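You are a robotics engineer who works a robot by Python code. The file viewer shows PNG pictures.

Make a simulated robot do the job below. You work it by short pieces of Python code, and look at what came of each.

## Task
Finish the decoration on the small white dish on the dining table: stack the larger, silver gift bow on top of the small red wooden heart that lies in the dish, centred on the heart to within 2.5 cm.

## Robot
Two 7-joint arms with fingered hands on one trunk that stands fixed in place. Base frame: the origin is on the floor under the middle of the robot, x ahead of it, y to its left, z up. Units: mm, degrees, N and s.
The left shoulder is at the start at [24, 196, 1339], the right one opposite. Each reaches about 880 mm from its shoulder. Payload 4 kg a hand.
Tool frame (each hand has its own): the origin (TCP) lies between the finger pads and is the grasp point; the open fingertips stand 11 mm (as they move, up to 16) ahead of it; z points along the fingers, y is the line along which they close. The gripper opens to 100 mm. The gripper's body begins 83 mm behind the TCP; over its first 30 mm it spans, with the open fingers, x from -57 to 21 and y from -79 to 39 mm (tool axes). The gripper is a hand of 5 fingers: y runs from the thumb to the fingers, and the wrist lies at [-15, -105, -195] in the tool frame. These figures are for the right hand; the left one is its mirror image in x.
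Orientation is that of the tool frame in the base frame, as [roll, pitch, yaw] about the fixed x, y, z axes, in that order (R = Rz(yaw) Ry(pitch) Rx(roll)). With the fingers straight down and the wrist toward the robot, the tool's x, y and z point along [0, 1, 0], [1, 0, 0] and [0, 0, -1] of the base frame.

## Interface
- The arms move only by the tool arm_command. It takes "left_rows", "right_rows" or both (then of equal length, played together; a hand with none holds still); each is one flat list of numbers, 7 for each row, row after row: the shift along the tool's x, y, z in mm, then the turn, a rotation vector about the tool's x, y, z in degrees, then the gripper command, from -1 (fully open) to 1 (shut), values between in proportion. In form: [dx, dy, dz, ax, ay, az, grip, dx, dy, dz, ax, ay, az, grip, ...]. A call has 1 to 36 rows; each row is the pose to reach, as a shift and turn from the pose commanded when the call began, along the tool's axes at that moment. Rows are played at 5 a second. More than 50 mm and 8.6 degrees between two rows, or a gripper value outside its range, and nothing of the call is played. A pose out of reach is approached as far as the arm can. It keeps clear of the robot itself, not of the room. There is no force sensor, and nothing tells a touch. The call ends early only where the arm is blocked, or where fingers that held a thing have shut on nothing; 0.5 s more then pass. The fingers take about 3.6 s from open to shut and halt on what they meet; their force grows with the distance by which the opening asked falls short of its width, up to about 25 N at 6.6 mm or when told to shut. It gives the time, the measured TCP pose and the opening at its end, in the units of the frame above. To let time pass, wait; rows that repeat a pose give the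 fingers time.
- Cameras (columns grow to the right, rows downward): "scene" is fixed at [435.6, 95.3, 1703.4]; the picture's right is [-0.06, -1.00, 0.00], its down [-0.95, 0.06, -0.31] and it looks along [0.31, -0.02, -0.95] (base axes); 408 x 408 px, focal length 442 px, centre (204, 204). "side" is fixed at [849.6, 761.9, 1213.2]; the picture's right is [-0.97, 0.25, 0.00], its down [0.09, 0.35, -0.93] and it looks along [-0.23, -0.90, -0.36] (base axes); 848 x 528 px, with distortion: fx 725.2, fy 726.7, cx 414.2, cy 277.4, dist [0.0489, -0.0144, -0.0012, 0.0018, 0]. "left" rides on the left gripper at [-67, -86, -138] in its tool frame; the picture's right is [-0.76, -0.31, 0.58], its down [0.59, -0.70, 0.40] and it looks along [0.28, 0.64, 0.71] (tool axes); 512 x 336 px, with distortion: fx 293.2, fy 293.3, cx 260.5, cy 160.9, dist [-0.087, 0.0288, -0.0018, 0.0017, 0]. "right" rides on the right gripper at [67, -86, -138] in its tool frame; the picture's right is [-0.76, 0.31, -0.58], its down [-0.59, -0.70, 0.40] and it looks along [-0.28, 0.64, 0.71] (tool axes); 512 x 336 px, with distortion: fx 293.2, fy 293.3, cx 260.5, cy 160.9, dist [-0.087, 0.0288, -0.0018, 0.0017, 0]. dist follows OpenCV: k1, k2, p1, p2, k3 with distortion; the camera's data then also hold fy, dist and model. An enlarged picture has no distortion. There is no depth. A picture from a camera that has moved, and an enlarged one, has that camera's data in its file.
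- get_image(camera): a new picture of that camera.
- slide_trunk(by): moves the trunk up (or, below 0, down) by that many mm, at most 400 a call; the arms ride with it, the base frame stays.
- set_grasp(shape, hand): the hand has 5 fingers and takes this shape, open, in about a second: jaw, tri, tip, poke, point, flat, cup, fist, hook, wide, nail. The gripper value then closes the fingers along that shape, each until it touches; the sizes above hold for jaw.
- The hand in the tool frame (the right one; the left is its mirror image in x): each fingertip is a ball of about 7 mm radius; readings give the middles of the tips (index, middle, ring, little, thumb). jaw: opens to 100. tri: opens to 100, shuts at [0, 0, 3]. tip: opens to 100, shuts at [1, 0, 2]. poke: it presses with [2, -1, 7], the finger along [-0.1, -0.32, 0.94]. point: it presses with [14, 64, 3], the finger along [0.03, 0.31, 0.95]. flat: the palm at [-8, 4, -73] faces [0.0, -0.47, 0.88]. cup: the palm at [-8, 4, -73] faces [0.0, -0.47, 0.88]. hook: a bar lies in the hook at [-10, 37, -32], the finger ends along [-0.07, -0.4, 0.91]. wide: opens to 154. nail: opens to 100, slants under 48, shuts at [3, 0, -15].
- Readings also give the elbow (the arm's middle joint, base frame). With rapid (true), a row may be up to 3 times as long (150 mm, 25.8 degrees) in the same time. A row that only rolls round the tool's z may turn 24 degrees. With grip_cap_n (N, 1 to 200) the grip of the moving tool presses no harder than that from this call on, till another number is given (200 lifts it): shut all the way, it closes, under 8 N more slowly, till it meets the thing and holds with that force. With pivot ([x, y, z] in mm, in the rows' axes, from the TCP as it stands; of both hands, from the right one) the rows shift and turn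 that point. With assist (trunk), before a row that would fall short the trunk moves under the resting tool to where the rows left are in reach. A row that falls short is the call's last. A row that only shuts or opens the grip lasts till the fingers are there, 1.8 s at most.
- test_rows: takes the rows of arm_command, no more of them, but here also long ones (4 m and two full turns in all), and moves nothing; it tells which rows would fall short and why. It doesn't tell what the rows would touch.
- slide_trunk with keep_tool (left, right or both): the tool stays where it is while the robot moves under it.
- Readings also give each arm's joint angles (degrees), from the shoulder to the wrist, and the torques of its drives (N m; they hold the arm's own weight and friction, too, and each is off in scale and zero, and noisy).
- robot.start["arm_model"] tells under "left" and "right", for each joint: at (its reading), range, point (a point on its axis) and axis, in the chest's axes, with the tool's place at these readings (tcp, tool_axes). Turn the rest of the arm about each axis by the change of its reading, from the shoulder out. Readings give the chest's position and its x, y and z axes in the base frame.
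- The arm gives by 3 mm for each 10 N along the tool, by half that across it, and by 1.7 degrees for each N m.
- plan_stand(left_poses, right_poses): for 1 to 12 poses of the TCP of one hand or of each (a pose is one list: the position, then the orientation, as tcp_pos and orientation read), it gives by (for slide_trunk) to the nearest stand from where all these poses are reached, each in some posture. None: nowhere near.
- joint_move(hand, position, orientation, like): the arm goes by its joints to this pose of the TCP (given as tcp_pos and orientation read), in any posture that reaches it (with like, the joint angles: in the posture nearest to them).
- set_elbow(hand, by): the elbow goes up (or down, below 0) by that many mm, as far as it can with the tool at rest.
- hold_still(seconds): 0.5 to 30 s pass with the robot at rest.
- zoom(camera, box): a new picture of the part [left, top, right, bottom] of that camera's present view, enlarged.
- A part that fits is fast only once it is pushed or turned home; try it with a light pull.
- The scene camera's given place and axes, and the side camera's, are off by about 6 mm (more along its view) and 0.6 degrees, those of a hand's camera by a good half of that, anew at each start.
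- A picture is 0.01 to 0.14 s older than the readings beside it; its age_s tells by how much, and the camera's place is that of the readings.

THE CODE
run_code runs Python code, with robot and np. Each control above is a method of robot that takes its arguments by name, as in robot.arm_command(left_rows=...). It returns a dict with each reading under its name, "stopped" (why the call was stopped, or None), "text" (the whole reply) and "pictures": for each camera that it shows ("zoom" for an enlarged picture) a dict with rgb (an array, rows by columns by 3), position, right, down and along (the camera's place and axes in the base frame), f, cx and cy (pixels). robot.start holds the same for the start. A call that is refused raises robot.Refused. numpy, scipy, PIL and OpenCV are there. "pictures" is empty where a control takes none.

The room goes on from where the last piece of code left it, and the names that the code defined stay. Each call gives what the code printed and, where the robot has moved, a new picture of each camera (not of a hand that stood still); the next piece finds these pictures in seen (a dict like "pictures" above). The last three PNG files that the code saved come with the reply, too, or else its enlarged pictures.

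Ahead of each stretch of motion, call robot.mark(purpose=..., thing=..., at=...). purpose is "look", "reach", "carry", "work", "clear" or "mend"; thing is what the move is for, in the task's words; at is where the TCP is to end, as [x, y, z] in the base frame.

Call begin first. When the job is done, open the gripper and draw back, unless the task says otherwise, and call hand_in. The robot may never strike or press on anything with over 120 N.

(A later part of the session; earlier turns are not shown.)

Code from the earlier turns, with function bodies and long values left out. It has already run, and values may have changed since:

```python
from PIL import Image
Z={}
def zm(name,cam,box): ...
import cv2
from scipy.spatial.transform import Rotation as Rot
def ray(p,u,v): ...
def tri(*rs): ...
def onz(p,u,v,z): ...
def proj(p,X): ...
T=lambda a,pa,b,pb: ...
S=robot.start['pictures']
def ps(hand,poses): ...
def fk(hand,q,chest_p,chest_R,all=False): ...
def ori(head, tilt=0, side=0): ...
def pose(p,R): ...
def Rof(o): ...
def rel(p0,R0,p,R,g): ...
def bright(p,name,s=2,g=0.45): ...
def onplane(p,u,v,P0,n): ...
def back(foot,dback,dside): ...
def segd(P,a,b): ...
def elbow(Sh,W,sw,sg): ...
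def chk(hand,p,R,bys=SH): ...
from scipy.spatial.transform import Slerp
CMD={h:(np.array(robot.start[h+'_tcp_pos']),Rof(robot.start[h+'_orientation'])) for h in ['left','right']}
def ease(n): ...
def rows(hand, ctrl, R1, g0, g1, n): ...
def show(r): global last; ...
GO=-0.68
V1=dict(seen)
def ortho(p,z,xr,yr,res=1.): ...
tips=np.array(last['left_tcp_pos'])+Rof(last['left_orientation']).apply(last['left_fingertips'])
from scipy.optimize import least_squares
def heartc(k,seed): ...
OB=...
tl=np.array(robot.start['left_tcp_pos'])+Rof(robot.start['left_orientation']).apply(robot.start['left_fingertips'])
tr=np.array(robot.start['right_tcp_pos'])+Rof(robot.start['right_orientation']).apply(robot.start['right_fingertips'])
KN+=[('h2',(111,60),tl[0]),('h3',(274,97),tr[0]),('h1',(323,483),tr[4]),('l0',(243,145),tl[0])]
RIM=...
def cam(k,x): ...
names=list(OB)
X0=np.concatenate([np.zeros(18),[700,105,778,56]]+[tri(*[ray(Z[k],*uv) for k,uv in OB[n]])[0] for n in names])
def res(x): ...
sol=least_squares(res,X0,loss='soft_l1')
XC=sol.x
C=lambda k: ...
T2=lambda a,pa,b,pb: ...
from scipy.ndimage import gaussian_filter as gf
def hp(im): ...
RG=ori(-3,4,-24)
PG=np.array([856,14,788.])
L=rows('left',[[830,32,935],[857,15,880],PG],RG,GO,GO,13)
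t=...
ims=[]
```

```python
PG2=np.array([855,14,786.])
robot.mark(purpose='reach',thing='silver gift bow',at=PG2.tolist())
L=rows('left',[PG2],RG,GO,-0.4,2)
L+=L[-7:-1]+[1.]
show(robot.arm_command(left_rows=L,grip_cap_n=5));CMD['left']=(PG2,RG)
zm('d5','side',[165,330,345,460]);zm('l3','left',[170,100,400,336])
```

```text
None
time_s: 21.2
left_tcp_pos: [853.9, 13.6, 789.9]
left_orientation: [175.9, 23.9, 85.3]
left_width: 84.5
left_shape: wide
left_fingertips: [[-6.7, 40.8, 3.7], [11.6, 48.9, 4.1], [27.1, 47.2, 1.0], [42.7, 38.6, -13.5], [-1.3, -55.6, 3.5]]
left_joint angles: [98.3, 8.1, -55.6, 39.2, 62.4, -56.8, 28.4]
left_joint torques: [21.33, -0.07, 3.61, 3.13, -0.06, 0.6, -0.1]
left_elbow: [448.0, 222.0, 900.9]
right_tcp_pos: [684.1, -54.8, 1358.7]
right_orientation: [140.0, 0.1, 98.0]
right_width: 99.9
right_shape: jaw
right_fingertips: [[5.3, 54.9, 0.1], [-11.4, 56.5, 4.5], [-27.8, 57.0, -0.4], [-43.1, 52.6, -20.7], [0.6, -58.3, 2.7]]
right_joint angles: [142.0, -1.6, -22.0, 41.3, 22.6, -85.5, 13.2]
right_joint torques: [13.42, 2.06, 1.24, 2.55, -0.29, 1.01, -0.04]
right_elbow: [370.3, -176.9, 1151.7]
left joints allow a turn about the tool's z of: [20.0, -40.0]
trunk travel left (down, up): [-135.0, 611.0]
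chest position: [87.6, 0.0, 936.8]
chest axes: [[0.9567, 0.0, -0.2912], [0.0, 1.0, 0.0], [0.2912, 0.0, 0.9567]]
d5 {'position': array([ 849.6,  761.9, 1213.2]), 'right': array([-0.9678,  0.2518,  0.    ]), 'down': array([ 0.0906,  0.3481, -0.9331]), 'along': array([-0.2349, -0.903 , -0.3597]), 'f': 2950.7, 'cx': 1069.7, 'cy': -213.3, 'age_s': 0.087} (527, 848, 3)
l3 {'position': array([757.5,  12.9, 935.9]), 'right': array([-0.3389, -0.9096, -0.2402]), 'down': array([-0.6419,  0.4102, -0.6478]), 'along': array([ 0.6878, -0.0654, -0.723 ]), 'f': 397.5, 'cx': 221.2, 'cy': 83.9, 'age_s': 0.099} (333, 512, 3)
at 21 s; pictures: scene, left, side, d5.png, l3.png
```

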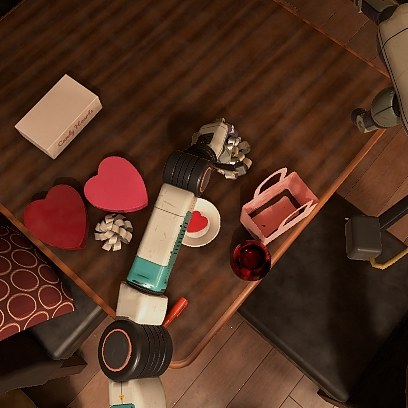

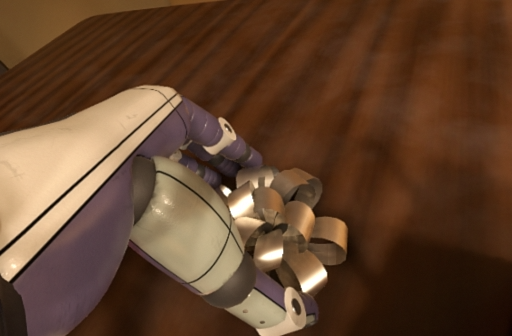

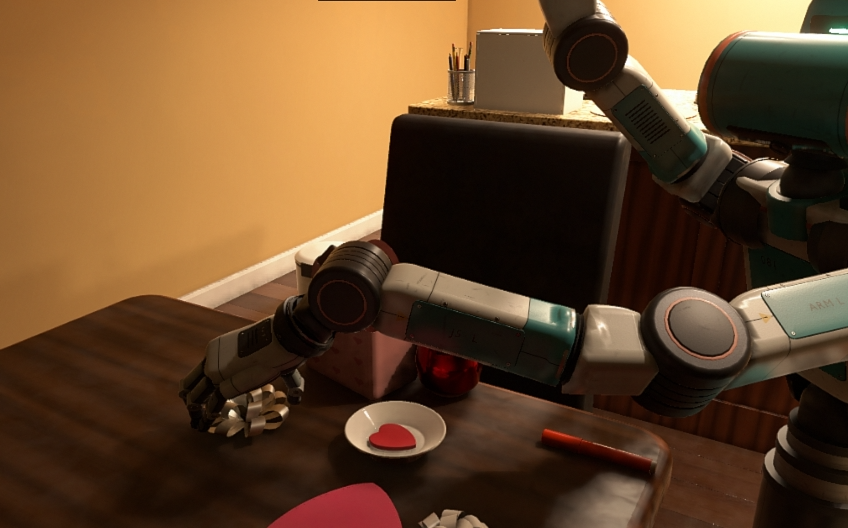

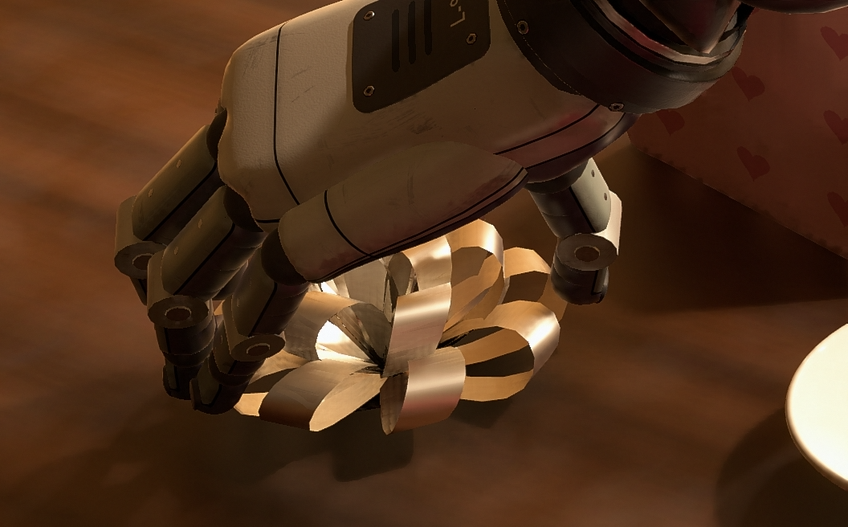

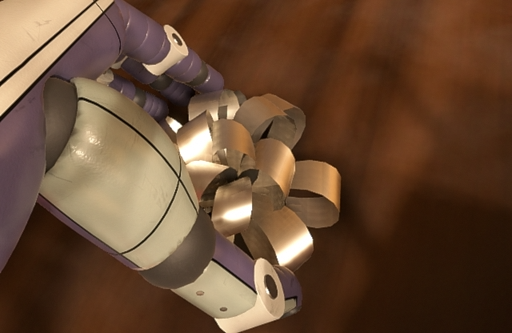

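```python
Z['g0']=Z['l3'];Z['dg0']=Z['d5'];G0=last
robot.mark(purpose='carry',thing='silver gift bow',at=[702,102,800])
P1=np.array([850,18,826.])
L=rows('left',[[855,14,810],P1],RG,1,1,5)
show(robot.arm_command(left_rows=L));CMD['left']=(P1,RG)
zm('d5','side',[165,310,345,440]);zm('l3','left',[170,100,400,336])
```

```text
stopped in row 4 (left hand): the held thing left the tool; the commanded pose is now the measured one
time_s: 22.3
left_tcp_pos: [850.2, 16.0, 822.1]
left_orientation: [175.8, 23.9, 85.4]
left_width: 70.2
left_shape: wide
left_fingertips: [[-5.6, 29.8, 4.4], [11.0, 42.8, 4.2], [28.0, 41.4, -0.5], [42.9, 37.4, -13.8], [-0.5, -47.6, 3.7]]
left_joint angles: [100.8, 8.6, -54.7, 40.3, 62.4, -60.0, 29.2]
left_joint torques: [22.13, -0.42, 4.52, 3.48, 0.04, 0.85, -0.08]
left_elbow: [448.2, 225.8, 911.8]
right_tcp_pos: [684.1, -54.8, 1358.8]
right_orientation: [140.0, 0.1, 98.0]
right_width: 99.9
right_shape: jaw
right_fingertips: [[5.3, 54.9, 0.1], [-11.4, 56.5, 4.5], [-27.8, 57.0, -0.4], [-43.1, 52.6, -20.7], [0.6, -58.3, 2.7]]
right_joint angles: [142.0, -1.6, -22.0, 41.3, 22.6, -85.5, 13.2]
right_joint torques: [13.61, 1.85, 1.41, 2.39, -0.32, 1.02, -0.01]
right_elbow: [370.3, -176.9, 1151.7]
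left joints allow a turn about the tool's z of: [30.0, -40.0]
trunk travel left (down, up): [-134.0, 612.0]
chest position: [87.7, 0.0, 936.7]
chest axes: [[0.9566, 0.0, -0.2913], [0.0, 1.0, 0.0], [0.2913, 0.0, 0.9566]]
stopped in row 4 (left hand): the held thing left the tool; the commanded pose is now the measured one
d5 {'position': array([ 849.6,  761.9, 1213.2]), 'right': array([-0.9678,  0.2518,  0.    ]), 'down': array([ 0.0906,  0.3481, -0.9331]), 'along': array([-0.2349, -0.903 , -0.3597]), 'f': 2948.7, 'cx': 1069.3, 'cy': -132.1, 'age_s': 0.096} (527, 848, 3)
l3 {'position': array([755.6,  15.9, 968.1]), 'right': array([-0.3391, -0.9101, -0.2378]), 'down': array([-0.6408,  0.4085, -0.65  ]), 'along': array([ 0.6888, -0.068 , -0.7218]), 'f': 397.5, 'cx': 221.2, 'cy': 83.9, 'age_s': 0.101} (333, 512, 3)
at 23 s; pictures: scene, left, side, d5.png, l3.png
```

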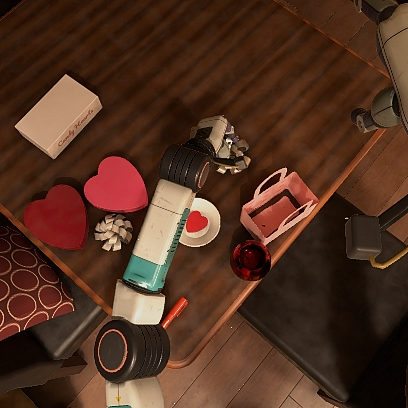

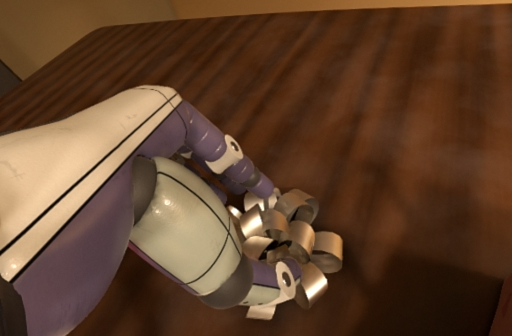

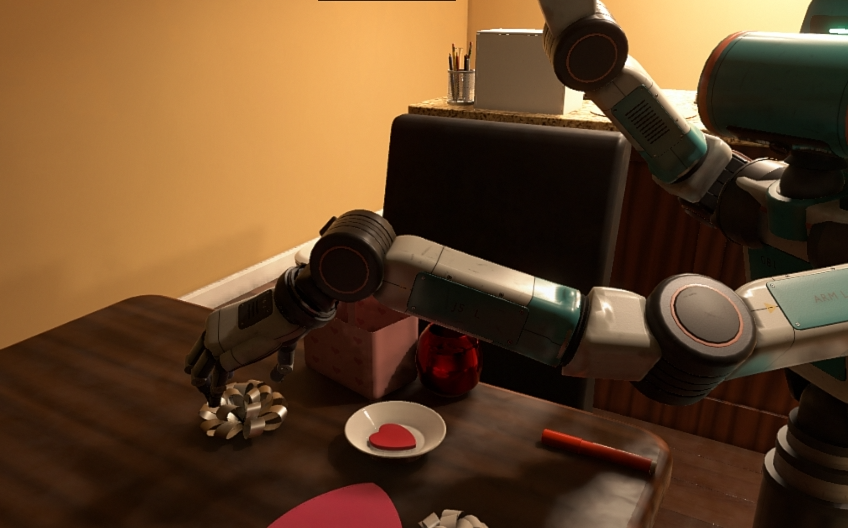

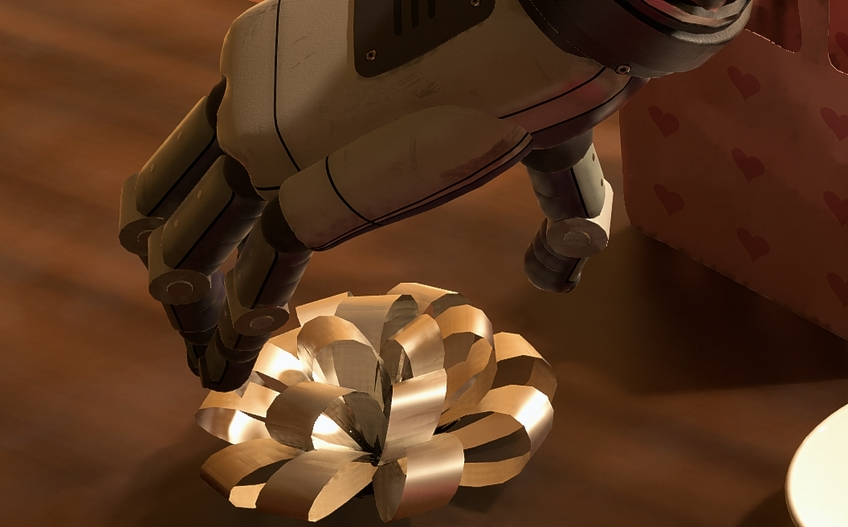

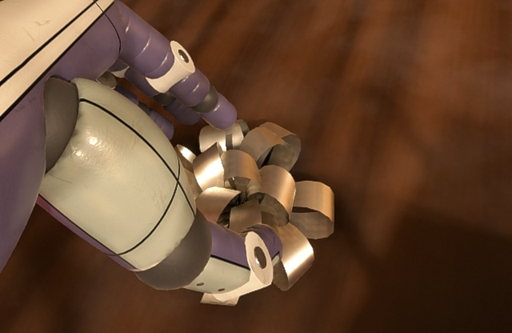

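```python
CMD['left']=(np.array(last['left_tcp_pos']),Rof(last['left_orientation']))
tg=np.array(G0['left_tcp_pos'])+Rof(G0['left_orientation']).apply(G0['left_fingertips'])
print(tg.round(1),np.linalg.norm(tg[:,:2]-[855,16],axis=1).round(1))
ims=[]
for z in [778]:
    row=[]
    for k in ['l2','g0','l3']:
        im=ortho(C(k),z,(786,926),(-55,85),0.35).copy()
        c=(200,200);cv2.circle(im,c,int(50/.35),(0,255,0),1);cv2.drawMarker(im,c,(0,255,0))
        for P in tg: cv2.circle(im,(int((85-P[1])/.35),int((926-P[0])/.35)),20,(0,200,255),1)
        row.append(im)
    ims.append(np.hstack(row))
Image.fromarray(np.vstack(ims)).save('o.png')
# elevation views on planes y=const from the side camera
def elev(p,y,xr,zr,res):
    xs=np.arange(xr[1],xr[0],-res);zs=np.arange(zr[1],zr[0],-res)
    Zg,X=np.meshgrid(zs,xs,indexing='ij');uv=proj(p,np.stack([X.ravel(),np.full(X.size,y),Zg.ravel()],1)).reshape(*X.shape,2).astype(np.float32)
    im=cv2.remap(p['rgb'],uv[...,0],uv[...,1],cv2.INTER_CUBIC);im=(255*(im/255.)**.6).astype(np.uint8)
    for z in range(760,811,10):
        v=int((zr[1]-z)/res);cv2.line(im,(0,v),(im.shape[1],v),(0,200,0),1);cv2.putText(im,str(z),(0,v),0,.4,(255,255,255))
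    return im
Image.fromarray(np.vstack([np.hstack([elev(C(k),y,(786,926),(745,825),.22) for k in ['d3','dg0']]) for y in [12,35]])).save('e.png')
```

```text
[[894.2   3.8 791.9]
 [903.7  19.9 784.7]
 [903.   35.4 781.1]
 [895.   56.  787.4]
 [798.5  13.9 783.6]] [41.  48.8 51.8 56.6 56.5]
at 23 s; pictures: o.png, e.png
```

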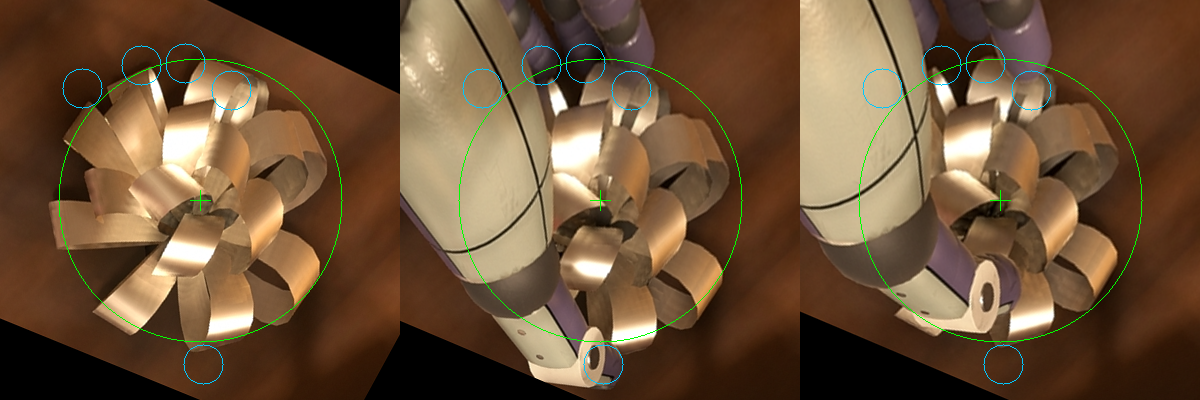

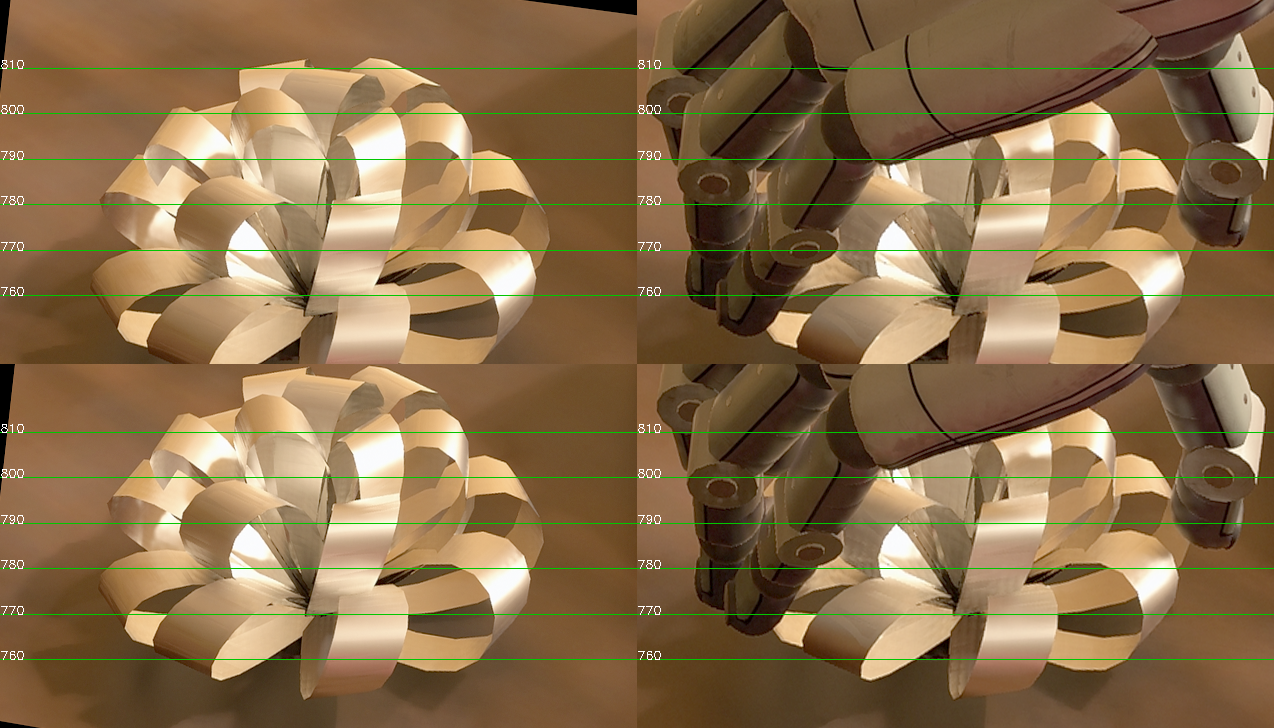

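```python
RG=ori(-2,2,-21);PG=np.array([855,13,779.])
chk('left',PG,RG,[-400]);print('cam',PG+RG.apply([-67,-86,-138]))
print((PG+RG.apply([[-6,56,0],[11,57,4],[28,58,0],[43,45,-17],[0,-58,3]])).round(1))
p0,R0=CMD['left'];sl=Slerp([0,1],Rot.concatenate([R0,RG]));L=[]
for s in [.03,.08,.15,.25,.38,.55,.74,.91,1]:
    L+=rel(p0,R0,p0+(PG-p0)*np.array([min(1,1.6*s),min(1,1.6*s),s]),sl(min(1,1.4*s)),-0.64)
L=[float(v) for v in L]
t=robot.test_rows(left_rows=L);print(t['text'])
if t['text'].startswith('every row'):
    robot.mark(purpose='mend',thing='silver gift bow',at=PG.tolist())
    show(robot.arm_command(left_rows=L));CMD['left']=(PG,RG)
    zm('d5','side',[165,330,345,460]);zm('l3','left',[170,100,400,336])
```

```text
left -400 [747. 101. 952.] 650 [130, 133, 144, 162, 193]
cam [763.31677759   3.09855509 928.75028587]
[[910.7   5.5 783.1]
 [912.5  19.8 773.3]
 [914.2  37.1 771. ]
 [901.5  57.6 781. ]
 [797.1  13.9 774.2]]
every row is in reach
left fingertips at the last pose, as now bent (base frame): [[867.0, 6.0, 778.0], [861.0, 22.0, 771.0], [861.0, 38.0, 769.0], [864.0, 58.0, 774.0], [851.0, 12.0, 775.0]]
None
time_s: 27.3
left_tcp_pos: [856.8, 14.2, 778.8]
left_orientation: [178.0, 21.0, 87.4]
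left_width: 125.8
left_shape: wide
left_fingertips: [[-6.9, 68.4, -8.1], [10.6, 69.4, -3.8], [27.9, 69.4, -8.2], [42.8, 64.8, -29.2], [0.7, -70.4, -2.9]]
left_joint angles: [99.5, 5.2, -55.9, 34.3, 60.2, -58.1, 27.9]
left_joint torques: [21.73, -0.8, 4.01, 3.86, 0.06, 0.96, -0.09]
left_elbow: [448.5, 201.7, 906.3]
right_tcp_pos: [684.2, -54.7, 1358.8]
right_orientation: [140.0, 0.1, 98.0]
right_width: 99.9
right_shape: jaw
right_fingertips: [[5.3, 54.9, 0.1], [-11.4, 56.5, 4.5], [-27.8, 57.0, -0.4], [-43.1, 52.6, -20.7], [0.6, -58.3, 2.7]]
right_joint angles: [142.0, -1.6, -22.0, 41.2, 22.6, -85.4, 13.2]
right_joint torques: [13.39, 2.44, 1.68, 2.64, -0.34, 1.03, -0.05]
right_elbow: [370.6, -174.3, 1150.5]
left joints allow a turn about the tool's z of: [20.0, -30.0]
trunk travel left (down, up): [-134.0, 612.0]
chest position: [87.8, 0.0, 936.7]
chest axes: [[0.9566, 0.0, -0.2914], [0.0, 1.0, -0.0001], [0.2914, 0.0001, 0.9566]]
d5 {'position': array([ 849.6,  761.9, 1213.2]), 'right': array([-0.9678,  0.2518,  0.    ]), 'down': array([ 0.0906,  0.3481, -0.9331]), 'along': array([-0.2349, -0.903 , -0.3597]), 'f': 2950.7, 'cx': 1069.7, 'cy': -213.3, 'age_s': 0.087} (527, 848, 3)
l3 {'position': array([764.8,   3.2, 929.3]), 'right': array([-0.3282, -0.9035, -0.2758]), 'down': array([-0.6695,  0.4284, -0.6067]), 'along': array([ 0.6663, -0.0145, -0.7455]), 'f': 397.5, 'cx': 221.2, 'cy': 83.9, 'age_s': 0.099} (333, 512, 3)
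at 27 s; pictures: scene, left, side, d5.png, l3.png
```

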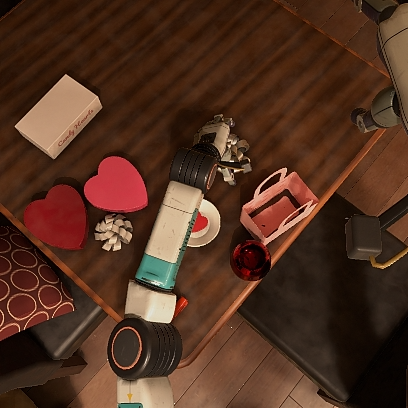

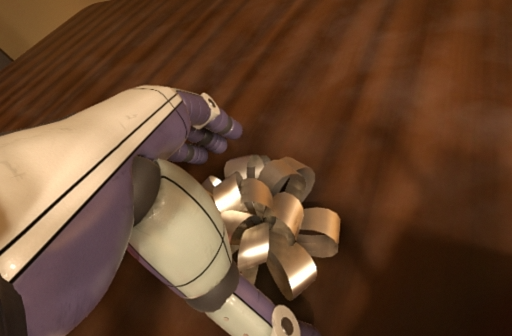

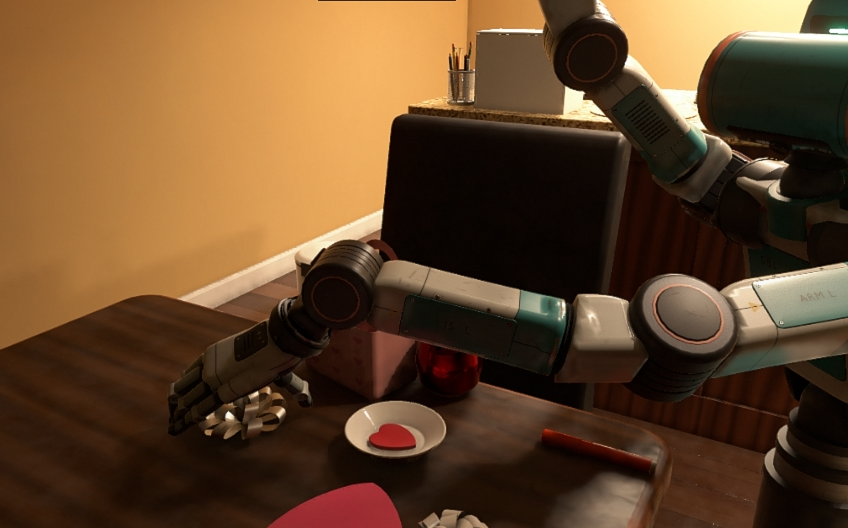

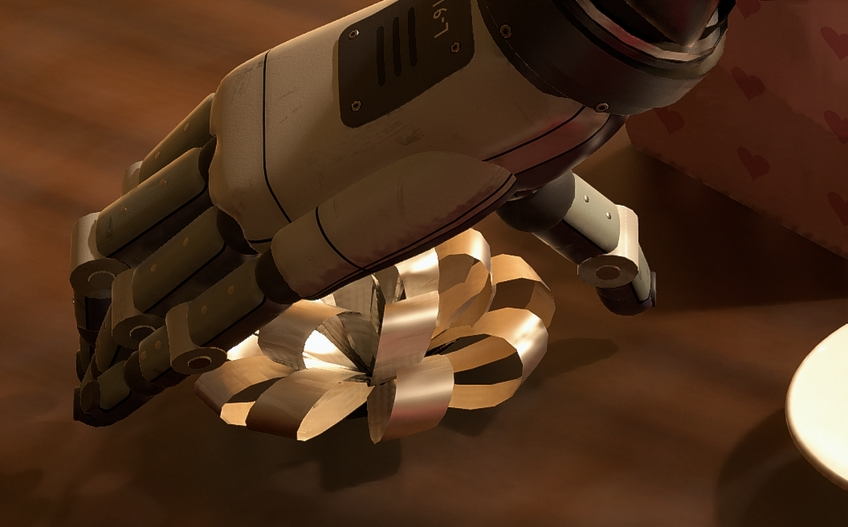

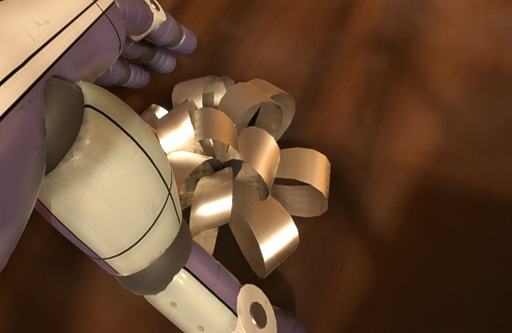

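```python
Z['pre']=Z['l3']
robot.mark(purpose='reach',thing='silver gift bow',at=PG.tolist())
show(robot.arm_command(left_rows=[0,0,0,0,0,0,1.],grip_cap_n=5))
zm('d5','side',[165,330,345,460]);zm('l3','left',[170,100,400,336])
tipsb=lambda r:(np.array(r['left_tcp_pos'])+Rof(r['left_orientation']).apply(r['left_fingertips'])).round(1)
print(tipsb(last))
```

```text
None
time_s: 29.6
left_tcp_pos: [856.7, 13.8, 779.0]
left_orientation: [178.0, 21.0, 87.4]
left_width: 95.2
left_shape: wide
left_fingertips: [[-5.8, 51.2, 1.3], [11.4, 51.7, 4.8], [28.2, 49.3, 0.6], [43.4, 46.9, -16.7], [1.2, -58.6, 3.4]]
left_joint angles: [99.6, 5.2, -55.9, 34.2, 60.3, -58.1, 27.8]
left_joint torques: [22.3, -0.18, 3.61, 3.29, 0.05, 0.65, -0.1]
left_elbow: [448.5, 201.7, 906.3]
right_tcp_pos: [684.2, -54.8, 1358.7]
right_orientation: [140.0, 0.1, 98.0]
right_width: 99.9
right_shape: jaw
right_fingertips: [[5.3, 54.9, 0.1], [-11.4, 56.5, 4.5], [-27.8, 57.0, -0.4], [-43.1, 52.6, -20.7], [0.6, -58.3, 2.7]]
right_joint angles: [142.0, -1.6, -22.0, 41.3, 22.6, -85.5, 13.2]
right_joint torques: [13.33, 2.4, 1.01, 2.6, -0.29, 1.11, -0.03]
right_elbow: [371.4, -171.0, 1152.4]
left joints allow a turn about the tool's z of: [20.0, -30.0]
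trunk travel left (down, up): [-134.0, 612.0]
chest position: [87.7, 0.0, 936.8]
chest axes: [[0.9566, 0.0, -0.2913], [0.0, 1.0, 0.0], [0.2913, 0.0, 0.9566]]
d5 {'position': array([ 849.6,  761.9, 1213.2]), 'right': array([-0.9678,  0.2518,  0.    ]), 'down': array([ 0.0906,  0.3481, -0.9331]), 'along': array([-0.2349, -0.903 , -0.3597]), 'f': 2950.7, 'cx': 1069.7, 'cy': -213.3, 'age_s': 0.102} (527, 848, 3)
l3 {'position': array([764.8,   2.9, 929.6]), 'right': array([-0.3286, -0.9035, -0.275 ]), 'down': array([-0.6693,  0.4282, -0.6071]), 'along': array([ 0.6663, -0.0154, -0.7455]), 'f': 397.5, 'cx': 221.2, 'cy': 83.9, 'age_s': 0.081} (333, 512, 3)
[[907.6   6.2 781.5]
 [908.9  21.  772.1]
 [907.2  38.3 769.9]
 [905.1  58.7 780.6]
 [798.3  15.6 773.5]]
at 30 s; pictures: scene, left, side, d5.png, l3.png
```

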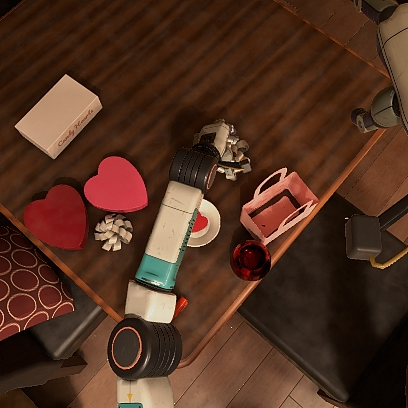

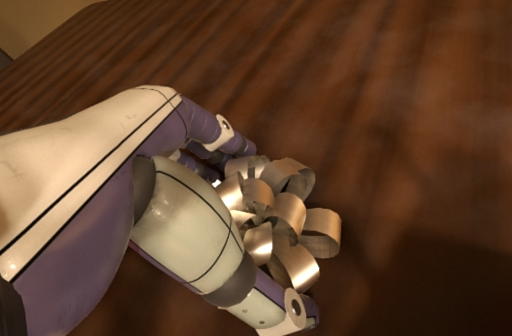

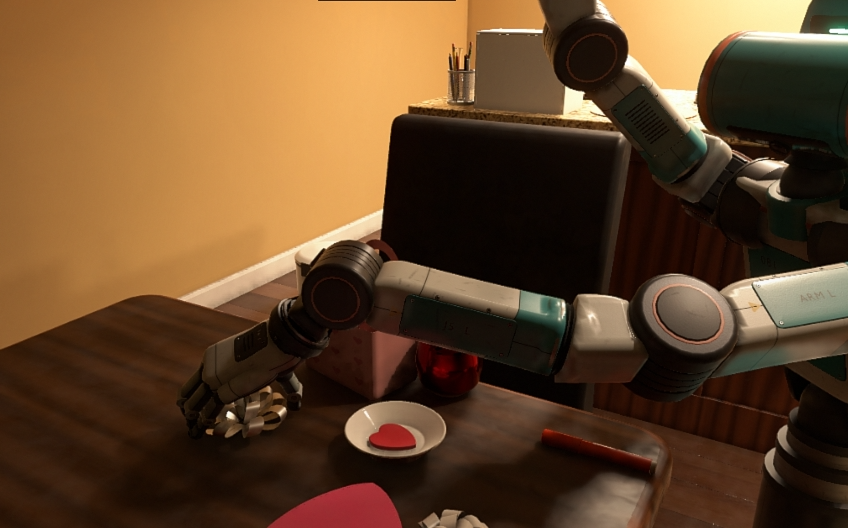

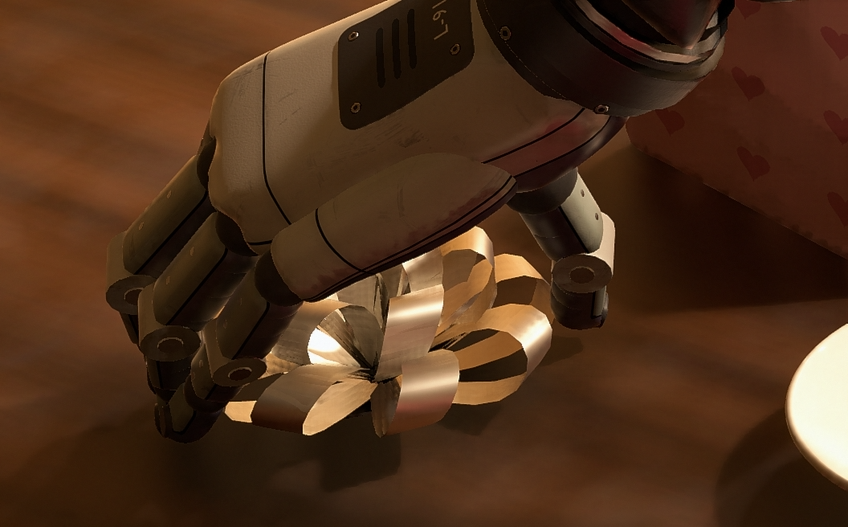

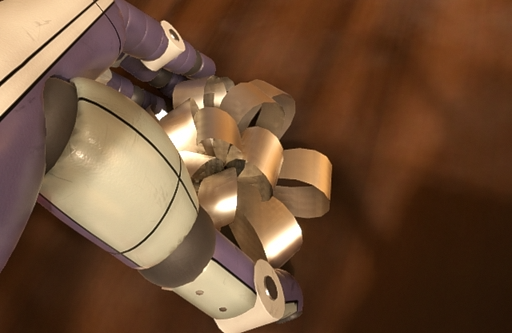

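```python
Z['g1']=Z['l3'];G1=last
robot.mark(purpose='carry',thing='silver gift bow',at=[703,102,800])
P1=np.array([849,18,815.])
L=rows('left',[[855,13,800],P1],RG,1,1,5)
show(robot.arm_command(left_rows=L));CMD['left']=(P1,RG)
zm('d5','side',[165,310,345,440]);zm('l3','left',[170,100,400,336])
print(tipsb(last))
```

```text
None
time_s: 30.9
left_tcp_pos: [851.4, 18.7, 815.1]
left_orientation: [178.0, 21.0, 87.4]
left_width: 93.4
left_shape: wide
left_fingertips: [[-6.7, 48.4, 2.1], [11.4, 51.7, 4.8], [27.4, 49.2, 0.5], [42.4, 44.5, -16.4], [0.0, -56.8, 2.5]]
left_joint angles: [101.6, 6.9, -55.1, 37.8, 60.0, -62.1, 29.6]
left_joint torques: [22.09, -0.25, 4.22, 3.36, 0.03, 0.82, -0.02]
left_elbow: [450.1, 214.5, 918.6]
right_tcp_pos: [684.3, -54.7, 1358.7]
right_orientation: [140.0, 0.1, 98.0]
right_width: 99.9
right_shape: jaw
right_fingertips: [[5.3, 54.9, 0.1], [-11.4, 56.5, 4.5], [-27.8, 57.0, -0.4], [-43.1, 52.6, -20.7], [0.6, -58.3, 2.7]]
right_joint angles: [142.0, -1.6, -22.0, 41.3, 22.6, -85.5, 13.2]
right_joint torques: [13.53, 1.98, 1.09, 1.74, -0.35, 1.03, 0.01]
right_elbow: [371.4, -171.0, 1152.4]
left joints allow a turn about the tool's z of: [30.0, -30.0]
trunk travel left (down, up): [-134.0, 612.0]
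chest position: [87.7, 0.1, 936.7]
chest axes: [[0.9566, -0.0001, -0.2914], [0.0, 1.0, -0.0001], [0.2914, 0.0001, 0.9566]]
d5 {'position': array([ 849.6,  761.9, 1213.2]), 'right': array([-0.9678,  0.2518,  0.    ]), 'down': array([ 0.0906,  0.3481, -0.9331]), 'along': array([-0.2349, -0.903 , -0.3597]), 'f': 2948.7, 'cx': 1069.3, 'cy': -132.1, 'age_s': 0.115} (527, 848, 3)
l3 {'position': array([757.9,   7.3, 964.1]), 'right': array([-0.329 , -0.9033, -0.2755]), 'down': array([-0.6697,  0.4288, -0.6063]), 'along': array([ 0.6658, -0.015 , -0.746 ]), 'f': 397.5, 'cx': 221.2, 'cy': 83.9, 'age_s': 0.093} (333, 512, 3)
[[899.5  10.1 817.1]
 [903.6  25.9 808.2]
 [901.7  42.5 806.4]
 [897.3  62.7 816.7]
 [794.7  19.7 810.9]]
at 31 s; pictures: scene, left, side, d5.png, l3.png
```

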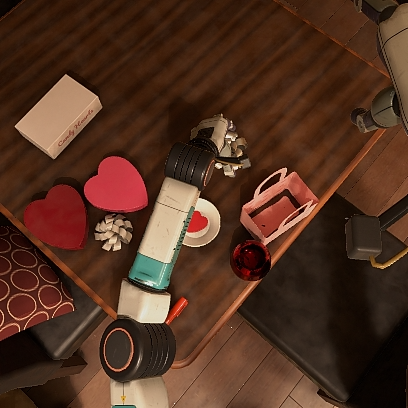

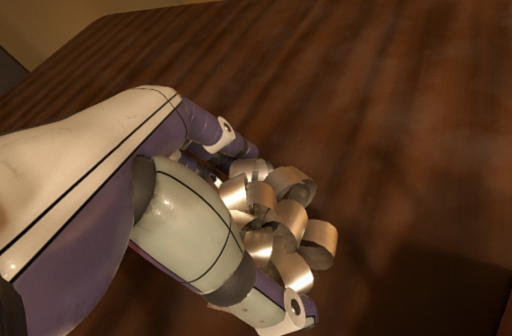

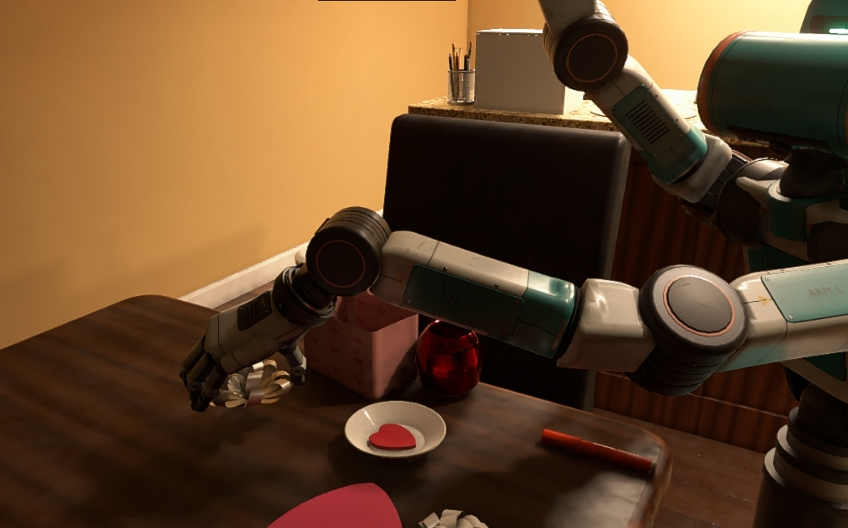

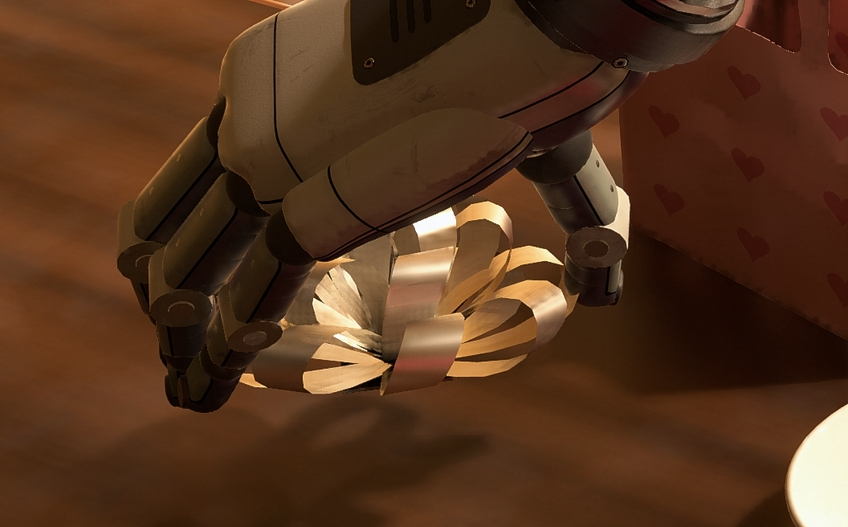

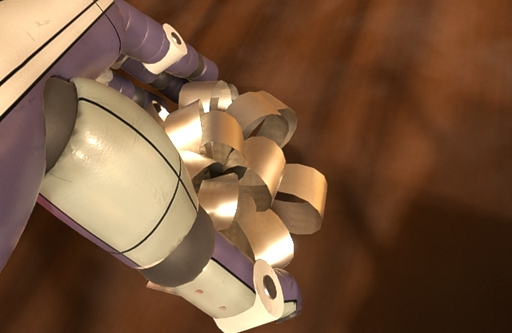

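```python
zm('d6','side',[195,345,315,420]);zm('s6','scene',[195,115,260,180]);zm('l4','left',[195,140,355,320])
for k in ['d6','s6','l4']: bright(Z[k],k+'.png',{'d6':1,'s6':2,'l4':2}[k],.6)
```

```text
d6 {'position': array([ 849.6,  761.9, 1213.2]), 'right': array([-0.9678,  0.2518,  0.    ]), 'down': array([ 0.0906,  0.3481, -0.9331]), 'along': array([-0.2349, -0.903 , -0.3597]), 'f': 5105.9, 'cx': 1542.3, 'cy': -473.9, 'age_s': 0.115} (527, 848, 3)
s6 {'position': array([ 435.6,   95.3, 1703.4]), 'right': array([-0.0619, -0.9981,  0.    ]), 'down': array([-0.9479,  0.0588, -0.3132]), 'along': array([ 0.3126, -0.0194, -0.9497]), 'f': 2774.6, 'cx': 56.5, 'cy': 558.6, 'age_s': 0.093} (408, 408, 3)
l4 {'position': array([757.9,   7.3, 964.1]), 'right': array([-0.329 , -0.9033, -0.2755]), 'down': array([-0.6697,  0.4288, -0.6063]), 'along': array([ 0.6658, -0.015 , -0.746 ]), 'f': 525.4, 'cx': 229.3, 'cy': 37.5, 'age_s': 0.093} (333, 512, 3)
at 31 s; pictures: d6.png, s6.png, l4.png
```

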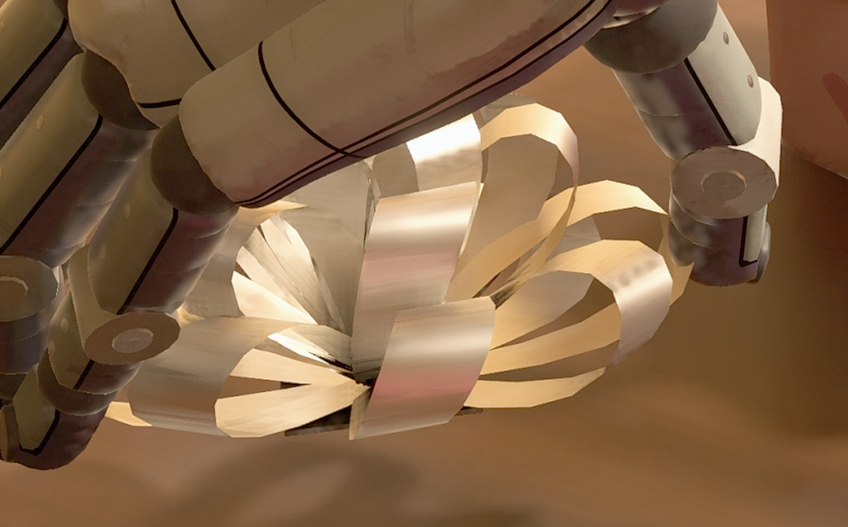

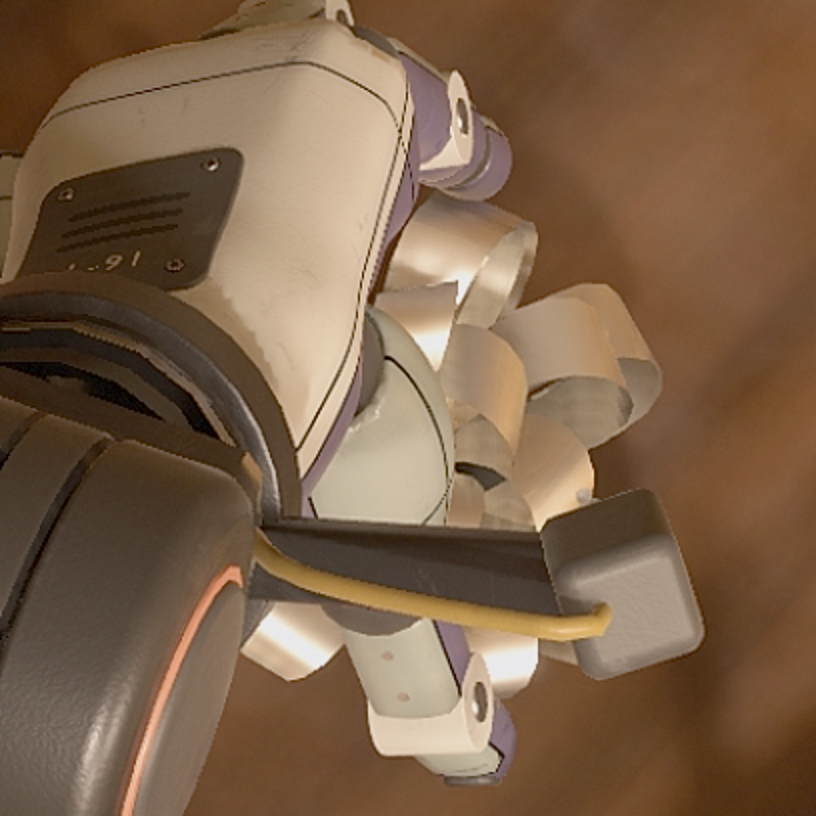

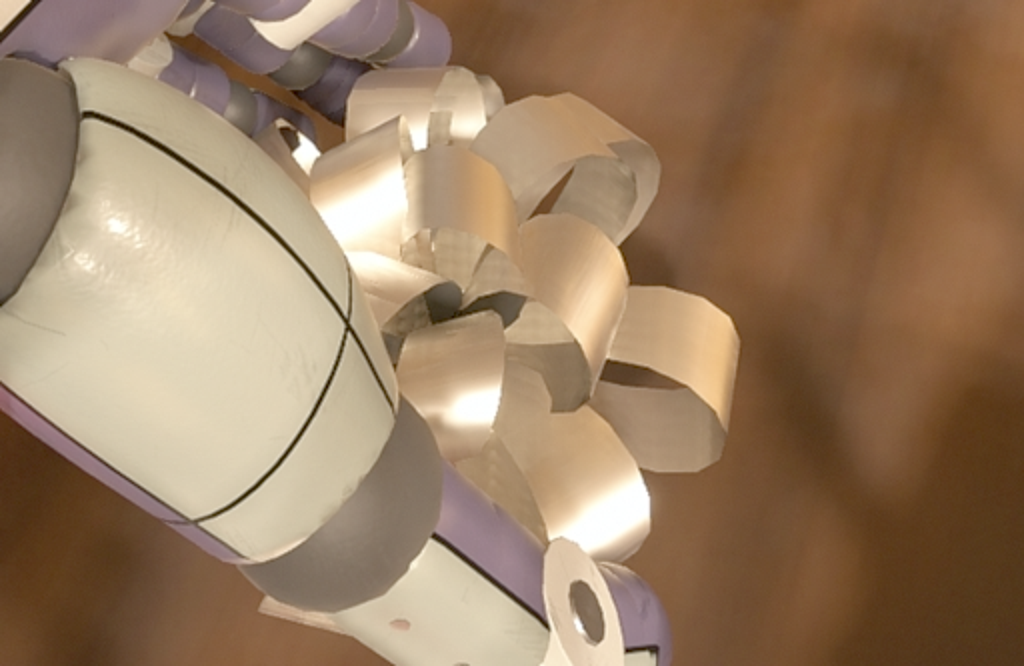

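```python
M=[([('s3',(224,121)),('l2',(235,65))],[('s6',(229,141)),('l4',(201.5,58))],[874.5,11.5,800]),
([('d3',(449,336))],[('d6',(399,310))],[852,64,785]),
([('d3',(525,319))],[('d6',(493,297))],[839,60,785]),
([('d3',(416,450))],[('d6',(352,439))],[857,60,766]),
([('d3',(408,362))],[('d6',(365,385))],[856,20,763]),
([('d3',(297,444))],[('d6',(230,437))],[878,55,766]),
([('d3',(625,165))],[('d6',(608,180))],[815,5,787]),
([('d3',(550,121))],[('d6',(530,102))],[830,20,800]),
([('s3',(351,258)),('l2',(401,168))],[('l4',(370,170))],[834,-29,778]),
([('s3',(315,112)),('l2',(316,45))],[('s6',(303,142)),('l4',(284,46.5))],[886,-20,782]),
([('s3',(113,315)),('l2',(186,288))],[('s6',(120.5,326)),('l4',(129.5,305.5))],[817,50,777]),
([('s3',(157,335)),('l2',(234,296))],[('s6',(145,340))],[809,37,777])]
c0=np.array([855,17,778.])
def res2(x):
    R=Rot.from_rotvec(x[3:6],degrees=True);r=[]
    for j,(a,b,pr) in enumerate(M):
        P=x[6+3*j:9+3*j];r.append((P-pr)/5)
        for k,uv in a:o,d=ray(CC[k],*uv);r.append(np.cross(P-o,d))
        Q=R.apply(P-c0)+x[:3]
        for k,uv in b:o,d=ray(CC[k],*uv);r.append(np.cross(Q-o,d))
    return np.concatenate(r)
CC={k:C(k) for k in ['s3','l2','d3','s6','l4','d6']}
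s2=least_squares(res2,np.r_[850,20,812,0,0,0,np.ravel([m[2] for m in M])],loss='soft_l1');print(s2.cost,s2.x[:6].round(1));print(s2.x[6:].reshape(-1,3).round(0))
Rb=Rot.from_rotvec(s2.x[3:6],degrees=True);pt=np.array(last['left_tcp_pos']);Rt=Rof(last['left_orientation'])
base_t=Rt.inv().apply(s2.x[:3]+Rb.apply([0,0,-18])-pt);cen_t=Rt.inv().apply(s2.x[:3]-pt);up_t=Rt.inv().apply(Rb.apply([0,0,1]))
for b in [21,25,29,33,36]:
    R=ori(-2,2,-b);print(b,'base',R.apply(base_t).round(1),'cen',R.apply(cen_t).round(1),'up',R.apply(up_t).round(2));print((R.apply(last['left_fingertips'])-R.apply(base_t)).round(0).tolist())
```

```text
14.95583411495944 [848.7  25.5 811.9  10.   -1.1  -1.3]
[[876.  11. 799.]
 [851.  58. 788.]
 [838.  55. 787.]
 [859.  61. 768.]
 [858.  22. 762.]
 [878.  54. 768.]
 [817.   5. 787.]
 [830.  18. 805.]
 [832. -28. 774.]
 [887. -21. 778.]
 [814.  51. 783.]
 [811.  39. 774.]]
21 base [ -2.2  10.  -20.9] cen [-2.6  6.9 -3.2] up [-0.02 -0.17  0.98]
[[50.0, -19.0, 23.0], [54.0, -3.0, 14.0], [53.0, 14.0, 12.0], [48.0, 34.0, 23.0], [-54.0, -9.0, 17.0]]
25 base [ -2.2   8.5 -21.6] cen [-2.6  6.6 -3.7] up [-0.02 -0.1   0.99]
[[50.0, -17.0, 24.0], [54.0, -2.0, 14.0], [53.0, 14.0, 11.0], [48.0, 35.0, 20.0], [-54.0, -8.0, 17.0]]
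29 base [ -2.3   7.  -22.1] cen [-2.6  6.4 -4.1] up [-0.02 -0.03  1.  ]
[[50.0, -16.0, 25.0], [55.0, -1.0, 14.0], [53.0, 15.0, 10.0], [49.0, 36.0, 17.0], [-54.0, -6.0, 18.0]]
33 base [ -2.3   5.4 -22.5] cen [-2.6  6.1 -4.5] up [-0.02  0.04  1.  ]
[[50.0, -14.0, 26.0], [55.0, -0.0, 14.0], [53.0, 16.0, 9.0], [49.0, 37.0, 15.0], [-54.0, -5.0, 18.0]]
36 base [ -2.3   4.2 -22.8] cen [-2.6  5.8 -4.9] up [-0.02  0.09  1.  ]
[[50.0, -13.0, 27.0], [55.0, 0.0, 14.0], [53.0, 16.0, 8.0], [49.0, 38.0, 13.0], [-54.0, -4.0, 19.0]]
at 31 s; pictures: none, as the robot has not moved
```

```python
RD=ori(-2,2,-27)
PD=np.array([703,105,774.])-RD.apply(base_t);print(PD)
PH=PD+[0,0,18]
L=rows('left',[[815,60,835],PH+[15,0,22],PH],RD,1,1,11)
t=robot.test_rows(left_rows=L);print(t['text'])
if t['text'].startswith('every row'):
    robot.mark(purpose='carry',thing='silver gift bow',at=PD.round().tolist())
    show(robot.arm_command(left_rows=L));CMD['left']=(PH,RD)
    zm('d7','side',[315,360,475,470]);zm('s7','scene',[160,185,230,255]);zm('l5','left',[170,100,400,336])
    print(tipsb(last))
```

```text
[705.250925    97.26989569 795.8534307 ]
every row is in reach
left fingertips at the last pose, as now bent (base frame): [[754.0, 89.0, 816.0], [758.0, 104.0, 806.0], [757.0, 120.0, 803.0], [752.0, 142.0, 809.0], [650.0, 98.0, 808.0]]
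None
time_s: 33.4
left_tcp_pos: [706.6, 97.6, 813.4]
left_orientation: [177.7, 27.2, 86.8]
left_width: 90.7
left_shape: wide
left_fingertips: [[-5.6, 49.0, 1.8], [10.5, 51.1, 3.8], [28.1, 48.7, -0.5], [42.4, 44.5, -16.4], [0.0, -56.8, 2.5]]
left_joint angles: [85.7, 38.8, -50.8, 94.2, 63.3, -70.2, 52.1]
left_joint torques: [17.19, 2.01, 7.77, 2.09, -0.23, 0.82, -0.04]
left_elbow: [377.2, 395.1, 847.7]
right_tcp_pos: [684.2, -54.7, 1358.9]
right_orientation: [140.0, 0.1, 98.0]
right_width: 99.9
right_shape: jaw
right_fingertips: [[5.3, 54.9, 0.1], [-11.4, 56.5, 4.5], [-27.8, 57.0, -0.4], [-43.1, 52.6, -20.7], [0.6, -58.3, 2.7]]
right_joint angles: [142.2, -1.7, -21.9, 41.1, 22.6, -85.4, 13.2]
right_joint torques: [13.47, 1.54, 1.33, 2.39, -0.41, 1.01, -0.03]
right_elbow: [369.4, -177.5, 1151.2]
left joints allow a turn about the tool's z of: [110.0, -120.0]
trunk travel left (down, up): [-134.0, 612.0]
chest position: [87.9, 0.1, 936.3]
chest axes: [[0.9564, -0.0001, -0.2919], [0.0, 1.0, -0.0001], [0.2919, 0.0001, 0.9564]]
d7 {'position': array([ 849.6,  761.9, 1213.2]), 'right': array([-0.9678,  0.2518,  0.    ]), 'down': array([ 0.0906,  0.3481, -0.9331]), 'along': array([-0.2349, -0.903 , -0.3597]), 'f': 3492.5, 'cx': 516.6, 'cy': -396.7, 'age_s': 0.097} (527, 848, 3)
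s7 {'position': array([ 435.6,   95.3, 1703.4]), 'right': array([-0.0619, -0.9981,  0.    ]), 'down': array([-0.9479,  0.0588, -0.3132]), 'along': array([ 0.3126, -0.0194, -0.9497]), 'f': 2576.5, 'cx': 256.5, 'cy': 110.7, 'age_s': 0.108} (408, 408, 3)
l5 {'position': array([614.1, 103.1, 962.8]), 'right': array([-0.3367, -0.9246, -0.1784]), 'down': array([-0.6656,  0.3677, -0.6495]), 'along': array([ 0.6661, -0.0999, -0.7392]), 'f': 397.5, 'cx': 221.2, 'cy': 83.9, 'age_s': 0.109} (333, 512, 3)
[[755.3  90.  816.1]
 [758.2 103.3 807. ]
 [756.6 121.  802.7]
 [752.9 141.1 810.2]
 [649.9  98.6 809.2]]
at 33 s; pictures: scene, left, side, d7.png, s7.png, l5.png
```

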